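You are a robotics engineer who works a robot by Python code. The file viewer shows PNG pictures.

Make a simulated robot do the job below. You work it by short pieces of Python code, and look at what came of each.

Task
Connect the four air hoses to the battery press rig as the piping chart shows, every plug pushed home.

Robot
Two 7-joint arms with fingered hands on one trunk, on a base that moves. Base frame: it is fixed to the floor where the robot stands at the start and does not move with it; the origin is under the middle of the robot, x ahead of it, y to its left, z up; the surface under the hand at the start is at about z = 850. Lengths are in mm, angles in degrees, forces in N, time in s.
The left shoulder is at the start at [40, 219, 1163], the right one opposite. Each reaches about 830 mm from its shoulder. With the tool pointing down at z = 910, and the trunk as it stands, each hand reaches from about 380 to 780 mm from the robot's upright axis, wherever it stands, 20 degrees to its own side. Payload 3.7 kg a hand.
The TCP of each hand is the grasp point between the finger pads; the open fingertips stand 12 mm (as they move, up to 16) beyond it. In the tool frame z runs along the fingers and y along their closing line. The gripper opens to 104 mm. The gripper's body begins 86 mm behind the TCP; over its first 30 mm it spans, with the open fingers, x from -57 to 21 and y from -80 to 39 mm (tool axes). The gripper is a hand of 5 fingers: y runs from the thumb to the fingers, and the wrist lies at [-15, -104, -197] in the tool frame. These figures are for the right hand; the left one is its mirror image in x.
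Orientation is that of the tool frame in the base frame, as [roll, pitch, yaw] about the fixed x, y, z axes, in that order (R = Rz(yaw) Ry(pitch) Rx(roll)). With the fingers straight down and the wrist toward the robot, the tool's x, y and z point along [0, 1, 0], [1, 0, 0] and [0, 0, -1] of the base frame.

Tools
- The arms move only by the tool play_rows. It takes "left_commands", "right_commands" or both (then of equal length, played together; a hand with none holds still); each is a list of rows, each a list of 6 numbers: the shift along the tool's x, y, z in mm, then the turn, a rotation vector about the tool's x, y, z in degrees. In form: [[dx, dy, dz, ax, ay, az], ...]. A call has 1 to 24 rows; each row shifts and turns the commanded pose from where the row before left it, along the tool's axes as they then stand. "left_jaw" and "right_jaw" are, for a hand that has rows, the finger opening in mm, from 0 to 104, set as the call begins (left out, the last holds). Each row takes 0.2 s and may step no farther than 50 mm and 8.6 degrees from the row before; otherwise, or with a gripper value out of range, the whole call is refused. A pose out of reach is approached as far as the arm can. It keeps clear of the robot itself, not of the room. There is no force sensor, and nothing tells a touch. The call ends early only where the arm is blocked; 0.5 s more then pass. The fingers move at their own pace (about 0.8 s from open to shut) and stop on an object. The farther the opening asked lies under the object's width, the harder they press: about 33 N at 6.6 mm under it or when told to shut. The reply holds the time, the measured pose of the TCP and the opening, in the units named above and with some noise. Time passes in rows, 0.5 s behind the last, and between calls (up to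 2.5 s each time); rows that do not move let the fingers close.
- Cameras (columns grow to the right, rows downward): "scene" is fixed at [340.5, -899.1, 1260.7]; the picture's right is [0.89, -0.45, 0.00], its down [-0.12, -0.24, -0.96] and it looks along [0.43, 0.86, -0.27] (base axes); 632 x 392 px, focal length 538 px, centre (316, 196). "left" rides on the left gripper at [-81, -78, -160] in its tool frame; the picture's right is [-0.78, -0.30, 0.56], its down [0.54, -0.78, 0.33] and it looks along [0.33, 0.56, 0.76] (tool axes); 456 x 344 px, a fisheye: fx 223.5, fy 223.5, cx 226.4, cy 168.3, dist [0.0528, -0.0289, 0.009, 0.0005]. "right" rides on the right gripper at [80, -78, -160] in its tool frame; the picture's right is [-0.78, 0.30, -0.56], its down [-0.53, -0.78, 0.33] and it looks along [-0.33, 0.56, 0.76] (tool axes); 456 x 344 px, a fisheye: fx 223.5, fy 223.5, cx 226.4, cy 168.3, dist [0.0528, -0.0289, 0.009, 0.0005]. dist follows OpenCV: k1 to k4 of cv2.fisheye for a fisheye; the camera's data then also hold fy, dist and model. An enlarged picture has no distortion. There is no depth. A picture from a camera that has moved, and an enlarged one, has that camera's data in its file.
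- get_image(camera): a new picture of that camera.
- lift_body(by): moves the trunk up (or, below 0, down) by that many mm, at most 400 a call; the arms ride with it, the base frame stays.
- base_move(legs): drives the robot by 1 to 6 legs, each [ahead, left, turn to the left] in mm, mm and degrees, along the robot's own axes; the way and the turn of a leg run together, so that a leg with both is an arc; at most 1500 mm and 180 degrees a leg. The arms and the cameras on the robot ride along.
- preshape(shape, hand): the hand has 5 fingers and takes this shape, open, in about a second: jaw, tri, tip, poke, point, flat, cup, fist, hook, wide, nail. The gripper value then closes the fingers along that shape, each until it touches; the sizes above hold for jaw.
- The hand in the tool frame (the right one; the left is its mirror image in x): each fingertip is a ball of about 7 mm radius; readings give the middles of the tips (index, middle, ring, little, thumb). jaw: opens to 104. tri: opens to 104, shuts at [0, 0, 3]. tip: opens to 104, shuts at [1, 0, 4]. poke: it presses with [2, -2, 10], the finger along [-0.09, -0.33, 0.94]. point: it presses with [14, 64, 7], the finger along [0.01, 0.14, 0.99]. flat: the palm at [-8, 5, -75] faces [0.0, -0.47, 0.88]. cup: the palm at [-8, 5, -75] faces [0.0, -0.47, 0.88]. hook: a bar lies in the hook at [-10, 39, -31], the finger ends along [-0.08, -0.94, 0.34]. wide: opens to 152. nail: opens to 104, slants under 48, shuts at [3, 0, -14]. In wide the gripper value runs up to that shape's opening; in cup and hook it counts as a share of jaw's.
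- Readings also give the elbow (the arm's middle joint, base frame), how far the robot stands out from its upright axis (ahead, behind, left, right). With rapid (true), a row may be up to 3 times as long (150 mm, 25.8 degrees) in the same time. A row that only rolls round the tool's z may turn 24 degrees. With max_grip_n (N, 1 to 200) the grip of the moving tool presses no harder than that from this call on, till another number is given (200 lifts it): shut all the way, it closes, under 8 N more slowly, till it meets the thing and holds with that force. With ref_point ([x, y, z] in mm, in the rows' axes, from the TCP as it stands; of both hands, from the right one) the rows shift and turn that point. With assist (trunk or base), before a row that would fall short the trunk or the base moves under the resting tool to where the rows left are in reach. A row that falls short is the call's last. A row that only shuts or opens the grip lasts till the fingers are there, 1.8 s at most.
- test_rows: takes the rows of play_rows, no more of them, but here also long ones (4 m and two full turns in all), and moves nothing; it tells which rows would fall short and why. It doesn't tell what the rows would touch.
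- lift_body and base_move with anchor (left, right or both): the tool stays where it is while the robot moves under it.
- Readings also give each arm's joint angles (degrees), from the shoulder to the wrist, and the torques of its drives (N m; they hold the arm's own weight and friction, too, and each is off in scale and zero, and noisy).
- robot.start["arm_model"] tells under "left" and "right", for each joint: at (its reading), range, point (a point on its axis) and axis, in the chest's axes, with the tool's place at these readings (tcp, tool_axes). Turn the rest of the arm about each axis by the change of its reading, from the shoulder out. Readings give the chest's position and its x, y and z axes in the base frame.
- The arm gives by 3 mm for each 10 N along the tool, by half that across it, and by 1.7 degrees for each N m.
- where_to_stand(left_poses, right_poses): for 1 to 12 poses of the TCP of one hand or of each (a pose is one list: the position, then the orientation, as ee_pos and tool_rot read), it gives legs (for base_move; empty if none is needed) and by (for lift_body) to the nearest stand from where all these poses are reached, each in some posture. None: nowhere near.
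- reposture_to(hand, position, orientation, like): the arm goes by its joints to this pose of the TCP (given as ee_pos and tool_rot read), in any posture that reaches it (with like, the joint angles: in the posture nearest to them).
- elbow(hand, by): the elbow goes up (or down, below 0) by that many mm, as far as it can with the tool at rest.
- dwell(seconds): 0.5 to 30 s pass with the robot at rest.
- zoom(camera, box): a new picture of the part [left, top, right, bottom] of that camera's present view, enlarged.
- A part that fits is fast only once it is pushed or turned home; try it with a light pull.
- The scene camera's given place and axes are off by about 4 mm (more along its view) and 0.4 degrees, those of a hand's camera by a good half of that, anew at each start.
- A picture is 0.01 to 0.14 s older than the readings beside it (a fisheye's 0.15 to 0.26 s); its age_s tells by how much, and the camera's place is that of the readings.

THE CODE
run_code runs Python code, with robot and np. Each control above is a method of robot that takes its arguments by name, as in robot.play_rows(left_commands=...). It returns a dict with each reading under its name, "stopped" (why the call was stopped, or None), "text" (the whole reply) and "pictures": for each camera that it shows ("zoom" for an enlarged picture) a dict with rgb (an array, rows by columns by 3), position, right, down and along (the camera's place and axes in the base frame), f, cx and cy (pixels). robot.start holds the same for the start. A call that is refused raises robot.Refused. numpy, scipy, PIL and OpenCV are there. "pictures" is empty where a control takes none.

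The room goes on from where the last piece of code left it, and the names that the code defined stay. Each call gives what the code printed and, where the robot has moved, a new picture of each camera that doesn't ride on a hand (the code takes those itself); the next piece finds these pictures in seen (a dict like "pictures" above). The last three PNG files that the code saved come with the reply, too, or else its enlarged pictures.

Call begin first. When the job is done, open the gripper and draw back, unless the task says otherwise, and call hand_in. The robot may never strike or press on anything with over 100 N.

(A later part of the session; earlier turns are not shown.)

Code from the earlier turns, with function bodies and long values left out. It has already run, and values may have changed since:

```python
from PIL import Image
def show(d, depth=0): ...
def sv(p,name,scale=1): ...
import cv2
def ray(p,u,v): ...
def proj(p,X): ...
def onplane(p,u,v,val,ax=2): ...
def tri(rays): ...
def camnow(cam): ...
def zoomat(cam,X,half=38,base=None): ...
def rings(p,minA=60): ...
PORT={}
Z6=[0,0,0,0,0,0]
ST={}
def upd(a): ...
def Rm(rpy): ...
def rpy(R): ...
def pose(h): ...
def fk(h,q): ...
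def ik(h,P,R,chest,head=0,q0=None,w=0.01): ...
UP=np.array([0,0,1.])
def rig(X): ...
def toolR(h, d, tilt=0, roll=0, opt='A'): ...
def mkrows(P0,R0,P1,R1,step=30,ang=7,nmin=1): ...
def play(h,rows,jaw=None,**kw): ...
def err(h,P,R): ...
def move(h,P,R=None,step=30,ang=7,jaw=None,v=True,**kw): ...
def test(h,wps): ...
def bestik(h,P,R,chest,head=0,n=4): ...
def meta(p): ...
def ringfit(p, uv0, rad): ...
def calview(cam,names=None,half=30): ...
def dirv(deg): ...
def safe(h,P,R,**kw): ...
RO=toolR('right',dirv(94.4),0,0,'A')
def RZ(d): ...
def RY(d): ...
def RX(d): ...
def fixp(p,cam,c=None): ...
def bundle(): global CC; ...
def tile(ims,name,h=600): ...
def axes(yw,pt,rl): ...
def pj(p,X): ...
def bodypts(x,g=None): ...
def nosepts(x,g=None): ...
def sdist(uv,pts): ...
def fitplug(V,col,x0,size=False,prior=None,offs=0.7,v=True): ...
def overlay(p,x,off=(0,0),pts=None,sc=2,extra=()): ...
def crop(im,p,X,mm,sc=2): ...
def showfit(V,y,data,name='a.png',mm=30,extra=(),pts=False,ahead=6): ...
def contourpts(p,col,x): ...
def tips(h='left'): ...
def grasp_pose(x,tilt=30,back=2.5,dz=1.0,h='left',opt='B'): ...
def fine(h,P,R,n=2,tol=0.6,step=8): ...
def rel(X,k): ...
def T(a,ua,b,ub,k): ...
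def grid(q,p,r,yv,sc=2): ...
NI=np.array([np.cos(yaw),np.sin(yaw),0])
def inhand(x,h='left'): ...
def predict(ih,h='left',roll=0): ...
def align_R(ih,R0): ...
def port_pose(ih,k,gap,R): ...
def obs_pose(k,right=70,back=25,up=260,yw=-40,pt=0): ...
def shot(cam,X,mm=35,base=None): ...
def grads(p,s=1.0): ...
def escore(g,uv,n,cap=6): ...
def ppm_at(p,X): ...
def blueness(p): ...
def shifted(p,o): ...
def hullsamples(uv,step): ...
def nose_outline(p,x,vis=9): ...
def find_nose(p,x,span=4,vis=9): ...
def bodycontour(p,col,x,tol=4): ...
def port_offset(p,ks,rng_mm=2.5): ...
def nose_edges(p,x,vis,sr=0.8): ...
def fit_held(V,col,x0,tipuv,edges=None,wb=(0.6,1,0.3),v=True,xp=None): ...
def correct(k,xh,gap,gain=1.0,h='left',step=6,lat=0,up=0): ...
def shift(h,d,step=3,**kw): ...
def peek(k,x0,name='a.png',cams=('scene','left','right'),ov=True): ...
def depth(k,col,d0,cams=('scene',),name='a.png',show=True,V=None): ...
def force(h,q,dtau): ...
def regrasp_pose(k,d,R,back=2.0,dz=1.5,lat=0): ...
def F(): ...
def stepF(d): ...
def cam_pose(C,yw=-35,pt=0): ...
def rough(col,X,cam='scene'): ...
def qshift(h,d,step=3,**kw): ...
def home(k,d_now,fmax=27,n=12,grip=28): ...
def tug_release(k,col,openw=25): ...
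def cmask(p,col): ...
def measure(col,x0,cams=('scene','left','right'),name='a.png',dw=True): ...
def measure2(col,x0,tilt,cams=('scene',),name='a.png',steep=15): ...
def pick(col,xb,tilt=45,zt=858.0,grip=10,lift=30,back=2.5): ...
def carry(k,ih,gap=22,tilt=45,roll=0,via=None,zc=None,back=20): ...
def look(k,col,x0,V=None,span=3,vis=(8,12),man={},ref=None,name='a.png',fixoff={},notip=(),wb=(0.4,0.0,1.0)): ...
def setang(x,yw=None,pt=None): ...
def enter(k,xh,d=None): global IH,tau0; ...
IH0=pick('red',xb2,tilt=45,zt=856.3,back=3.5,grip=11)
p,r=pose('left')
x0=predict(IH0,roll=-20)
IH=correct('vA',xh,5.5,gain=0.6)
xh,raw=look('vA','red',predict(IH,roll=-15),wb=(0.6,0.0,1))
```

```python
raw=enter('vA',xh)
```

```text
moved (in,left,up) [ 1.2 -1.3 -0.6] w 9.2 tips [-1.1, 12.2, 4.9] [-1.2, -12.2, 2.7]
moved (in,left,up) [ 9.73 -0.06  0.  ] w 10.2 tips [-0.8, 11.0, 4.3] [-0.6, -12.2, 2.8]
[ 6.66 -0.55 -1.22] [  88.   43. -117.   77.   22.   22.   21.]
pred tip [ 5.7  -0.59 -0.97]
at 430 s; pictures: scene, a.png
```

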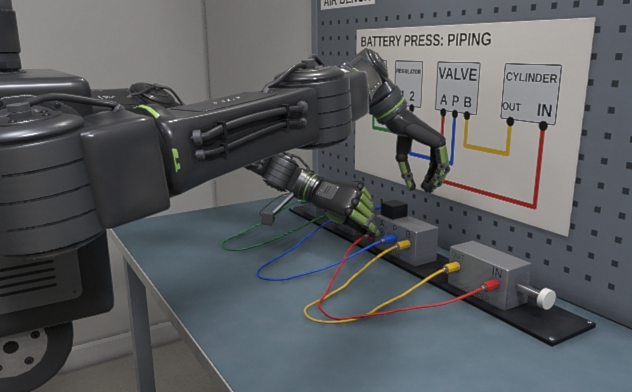

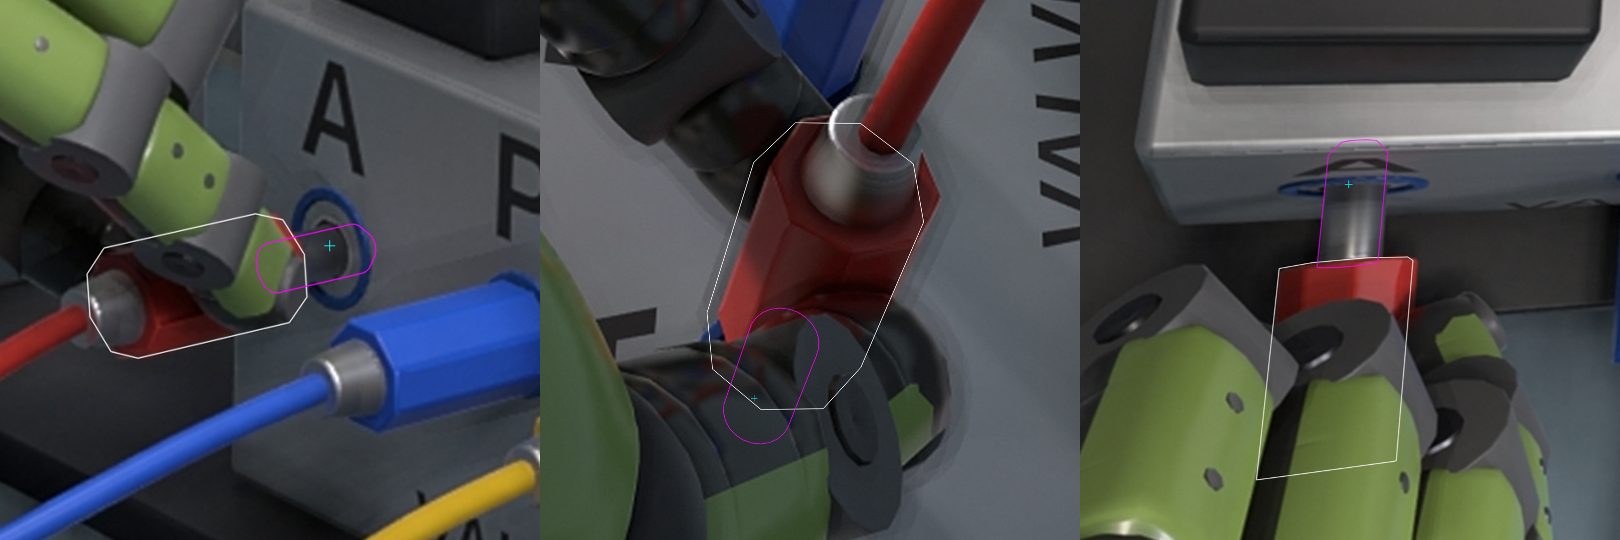

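```python
raw=home('vA',5.8,fmax=31)
```

```text
start -25.1455454896109 [ 5.84 -0.58 -0.57]
  F [ 6.76 -0.77 -0.43] tips [-21.    -0.95   3.08] adv 4.1
  F [10.44 -1.54  0.02] tips [-20.38  -0.71   2.28] adv 4.8
  F [16.4  -2.2  -1.61] tips [-19.09  -0.81   1.38] adv 6.1
  F [22.21 -3.36 -1.63] tips [-16.53  -0.05   2.93] adv 8.6
  F [20.19 -2.3  -1.4 ] tips [-12.4    0.99   2.65] adv 12.7
pred tip [16.  0.  0.]
at 435 s; pictures: scene, a.png
```

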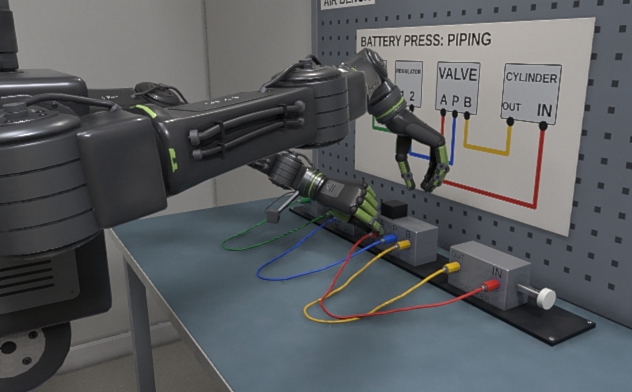

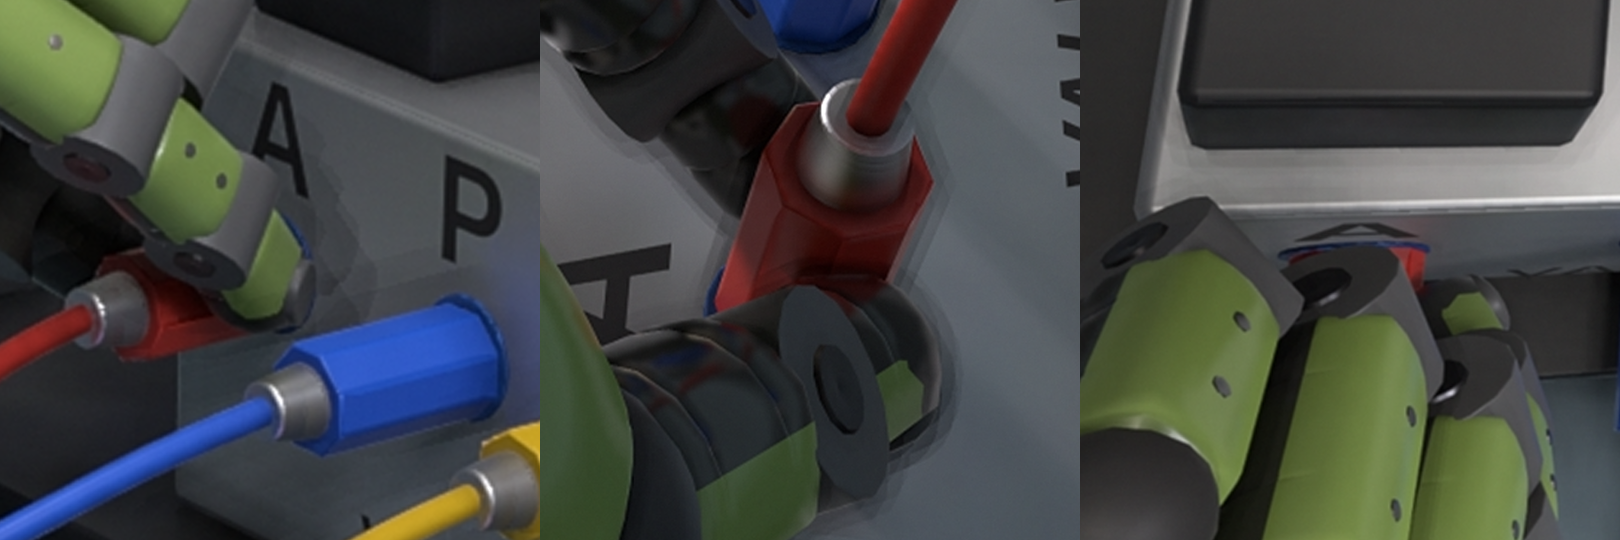

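```python
tug_release('vA','red',openw=24)
```

```text
pull [-9.53  0.06  3.08] tips moved -1.9
at 442 s; pictures: scene, a.png
```

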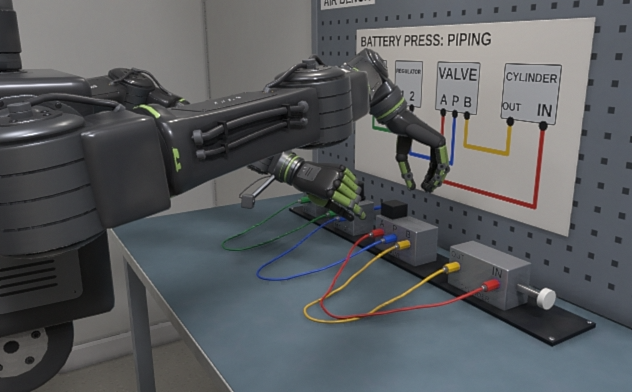

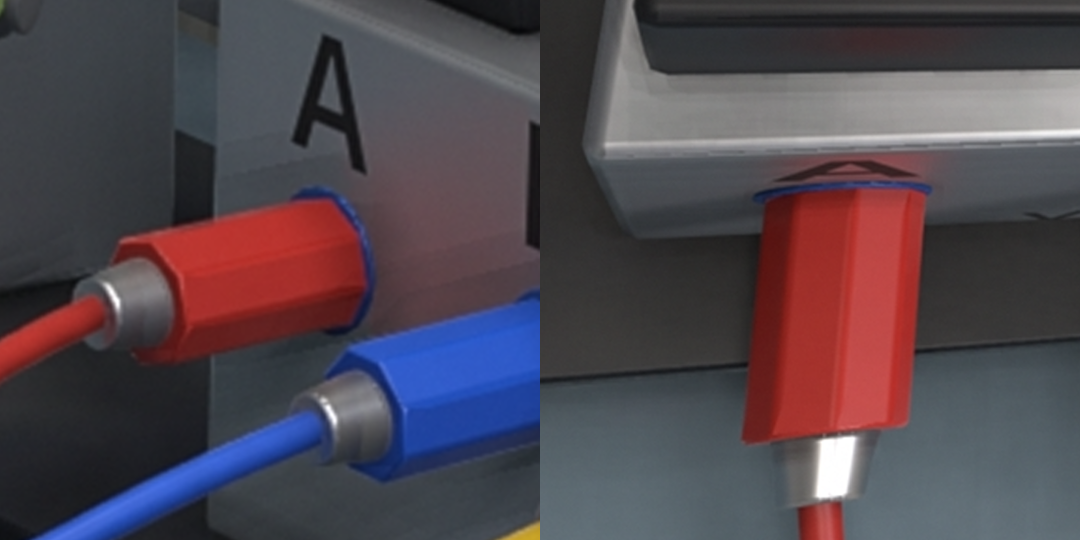

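```python
p,r=pose('left'); safe('left',p+[-20,0,50],r)
safe('left',[780,0,1090],toolR('left',dirv(60),20,0,'B'))
safe('right',[820,-380,1130],RZ(-15)@RO)
play('left',[Z6]*3,jaw=100,max_grip_n=200); play('right',[Z6]*3,jaw=100)
a=upd(robot.base_move(legs=[[-240,200,0]]))
upd(robot.dwell(seconds=3))
print(ST['robot x, y, heading'],pose('left')[0],pose('right')[0],ST['left_grip_width'],ST['right_grip_width'])
ims=[]
for k in PORT:
    q=shot('scene',PORT[k]-NI*10,35); ims.append(cv2.resize(crop(cv2.resize(q['rgb'],None,fx=3,fy=3,interpolation=cv2.INTER_CUBIC),q,PORT[k]-NI*8+UP*3,27,3),(380,380)))
Image.fromarray(np.vstack([np.hstack(ims[:4]),np.hstack(ims[4:])])).save('a.png')
sv(robot.zoom(camera='scene',box=[180,30,620,340])['pictures']['zoom'],'b.png',2)
```

```text
left at [837.3 -36.4 994.4] err [ 0.9  0.3 -0.5] [0. 0. 0.] q [ 108.   54. -126.  100.   18.   13.   31.] w 23.9
left at [ 777.7    0.6 1089.4] err [-2.3  0.6 -0.6] [-0.36 -0.23 -0.24] q [ 144.   38. -137.  110.   89.  -44.   28.] w 23.9
right at [ 821.2 -382.8 1130.5] err [ 1.2 -2.8  0.5] [-0.25 -0.26  0.1 ] q [ 104.   42.  -78.  100. -112.   98. -112.] w 10.6
[19.7, -41.2, 4.2] [ 526.2  183.8 1089.5] [ 567.6 -197.5 1129.4] 93.8 95.3
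at 473 s; pictures: scene, a.png, b.png
```

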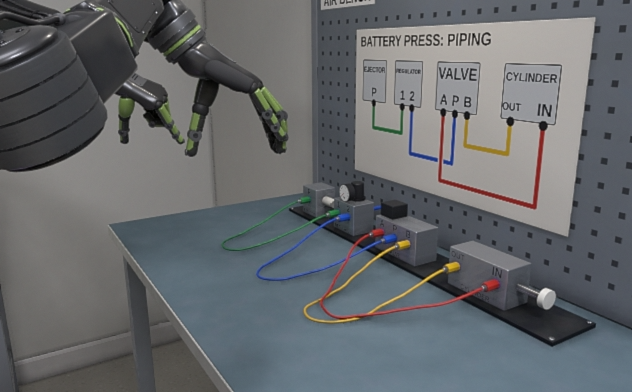

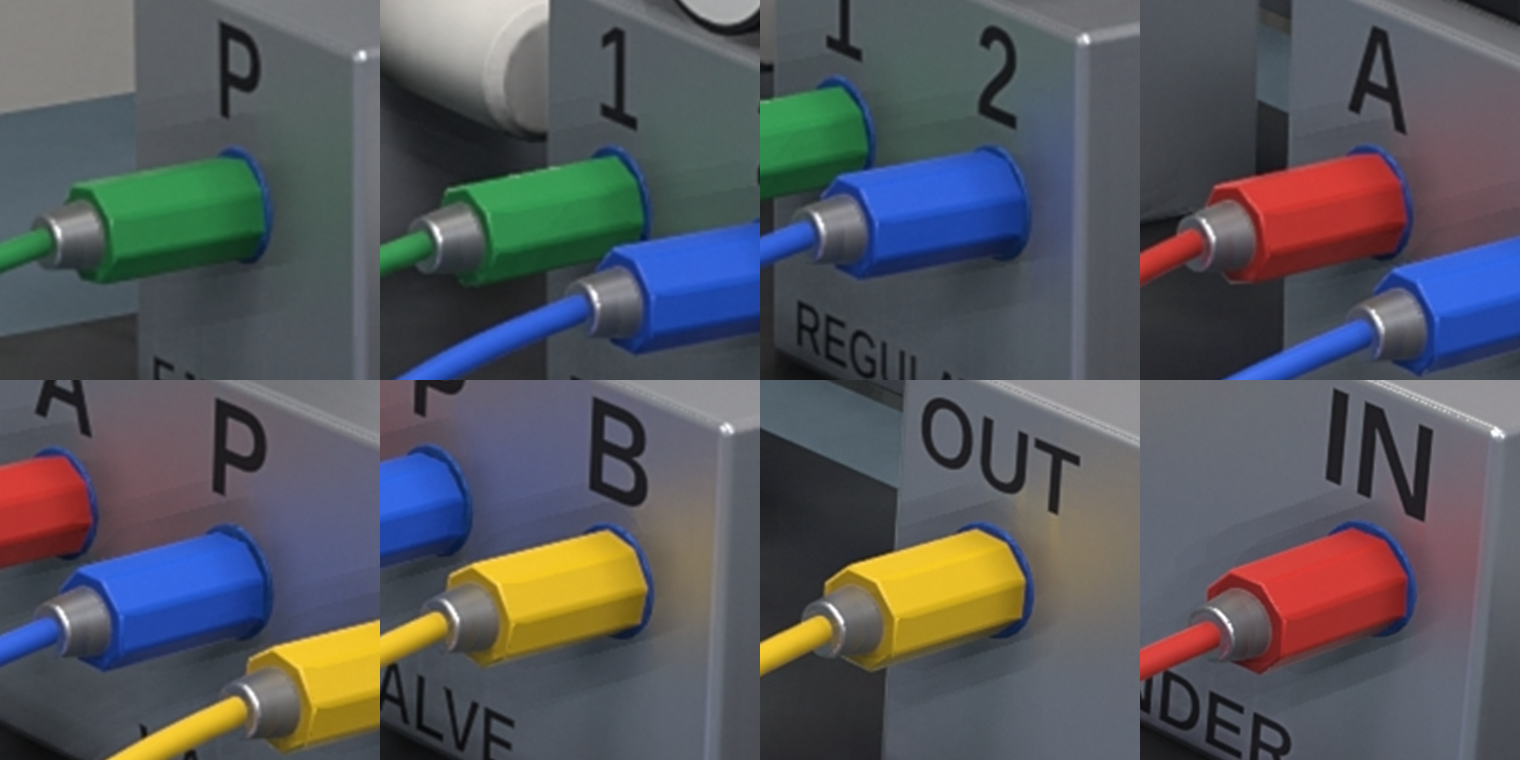

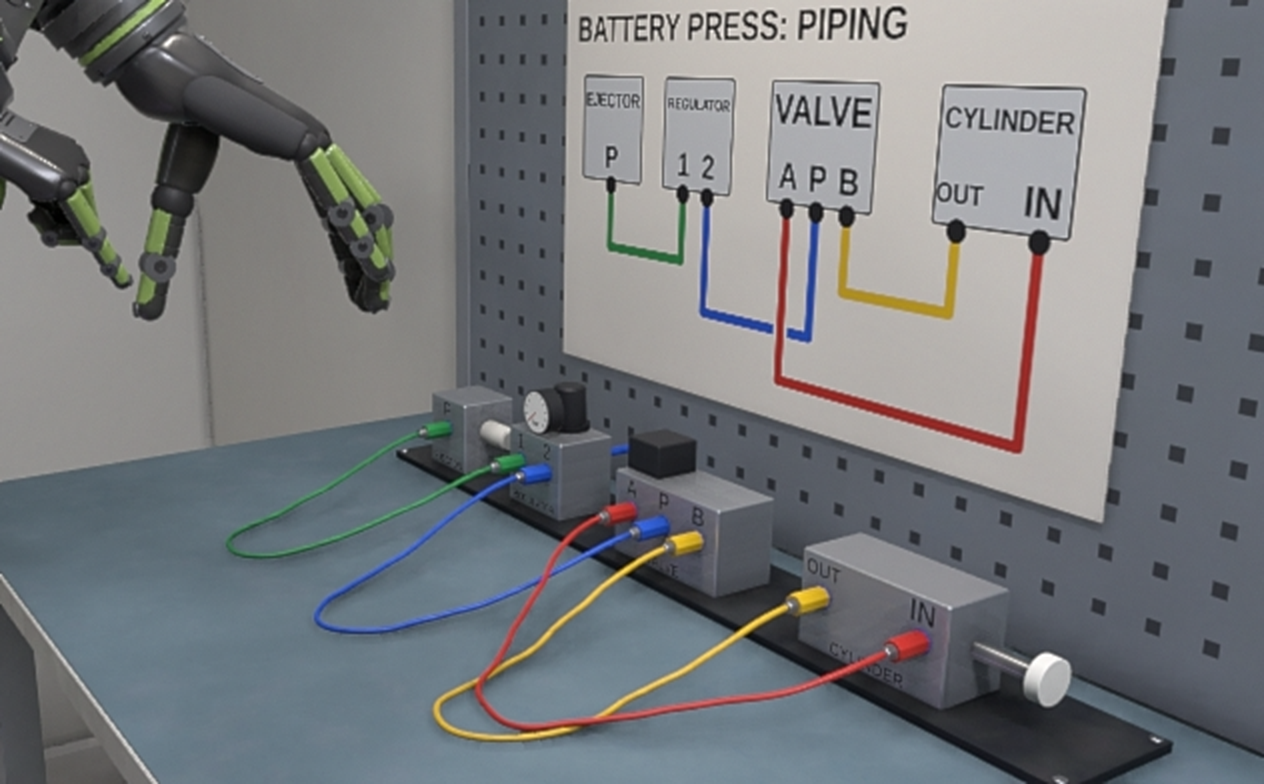

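Request:
hand_in()

```text
Handed in.
```

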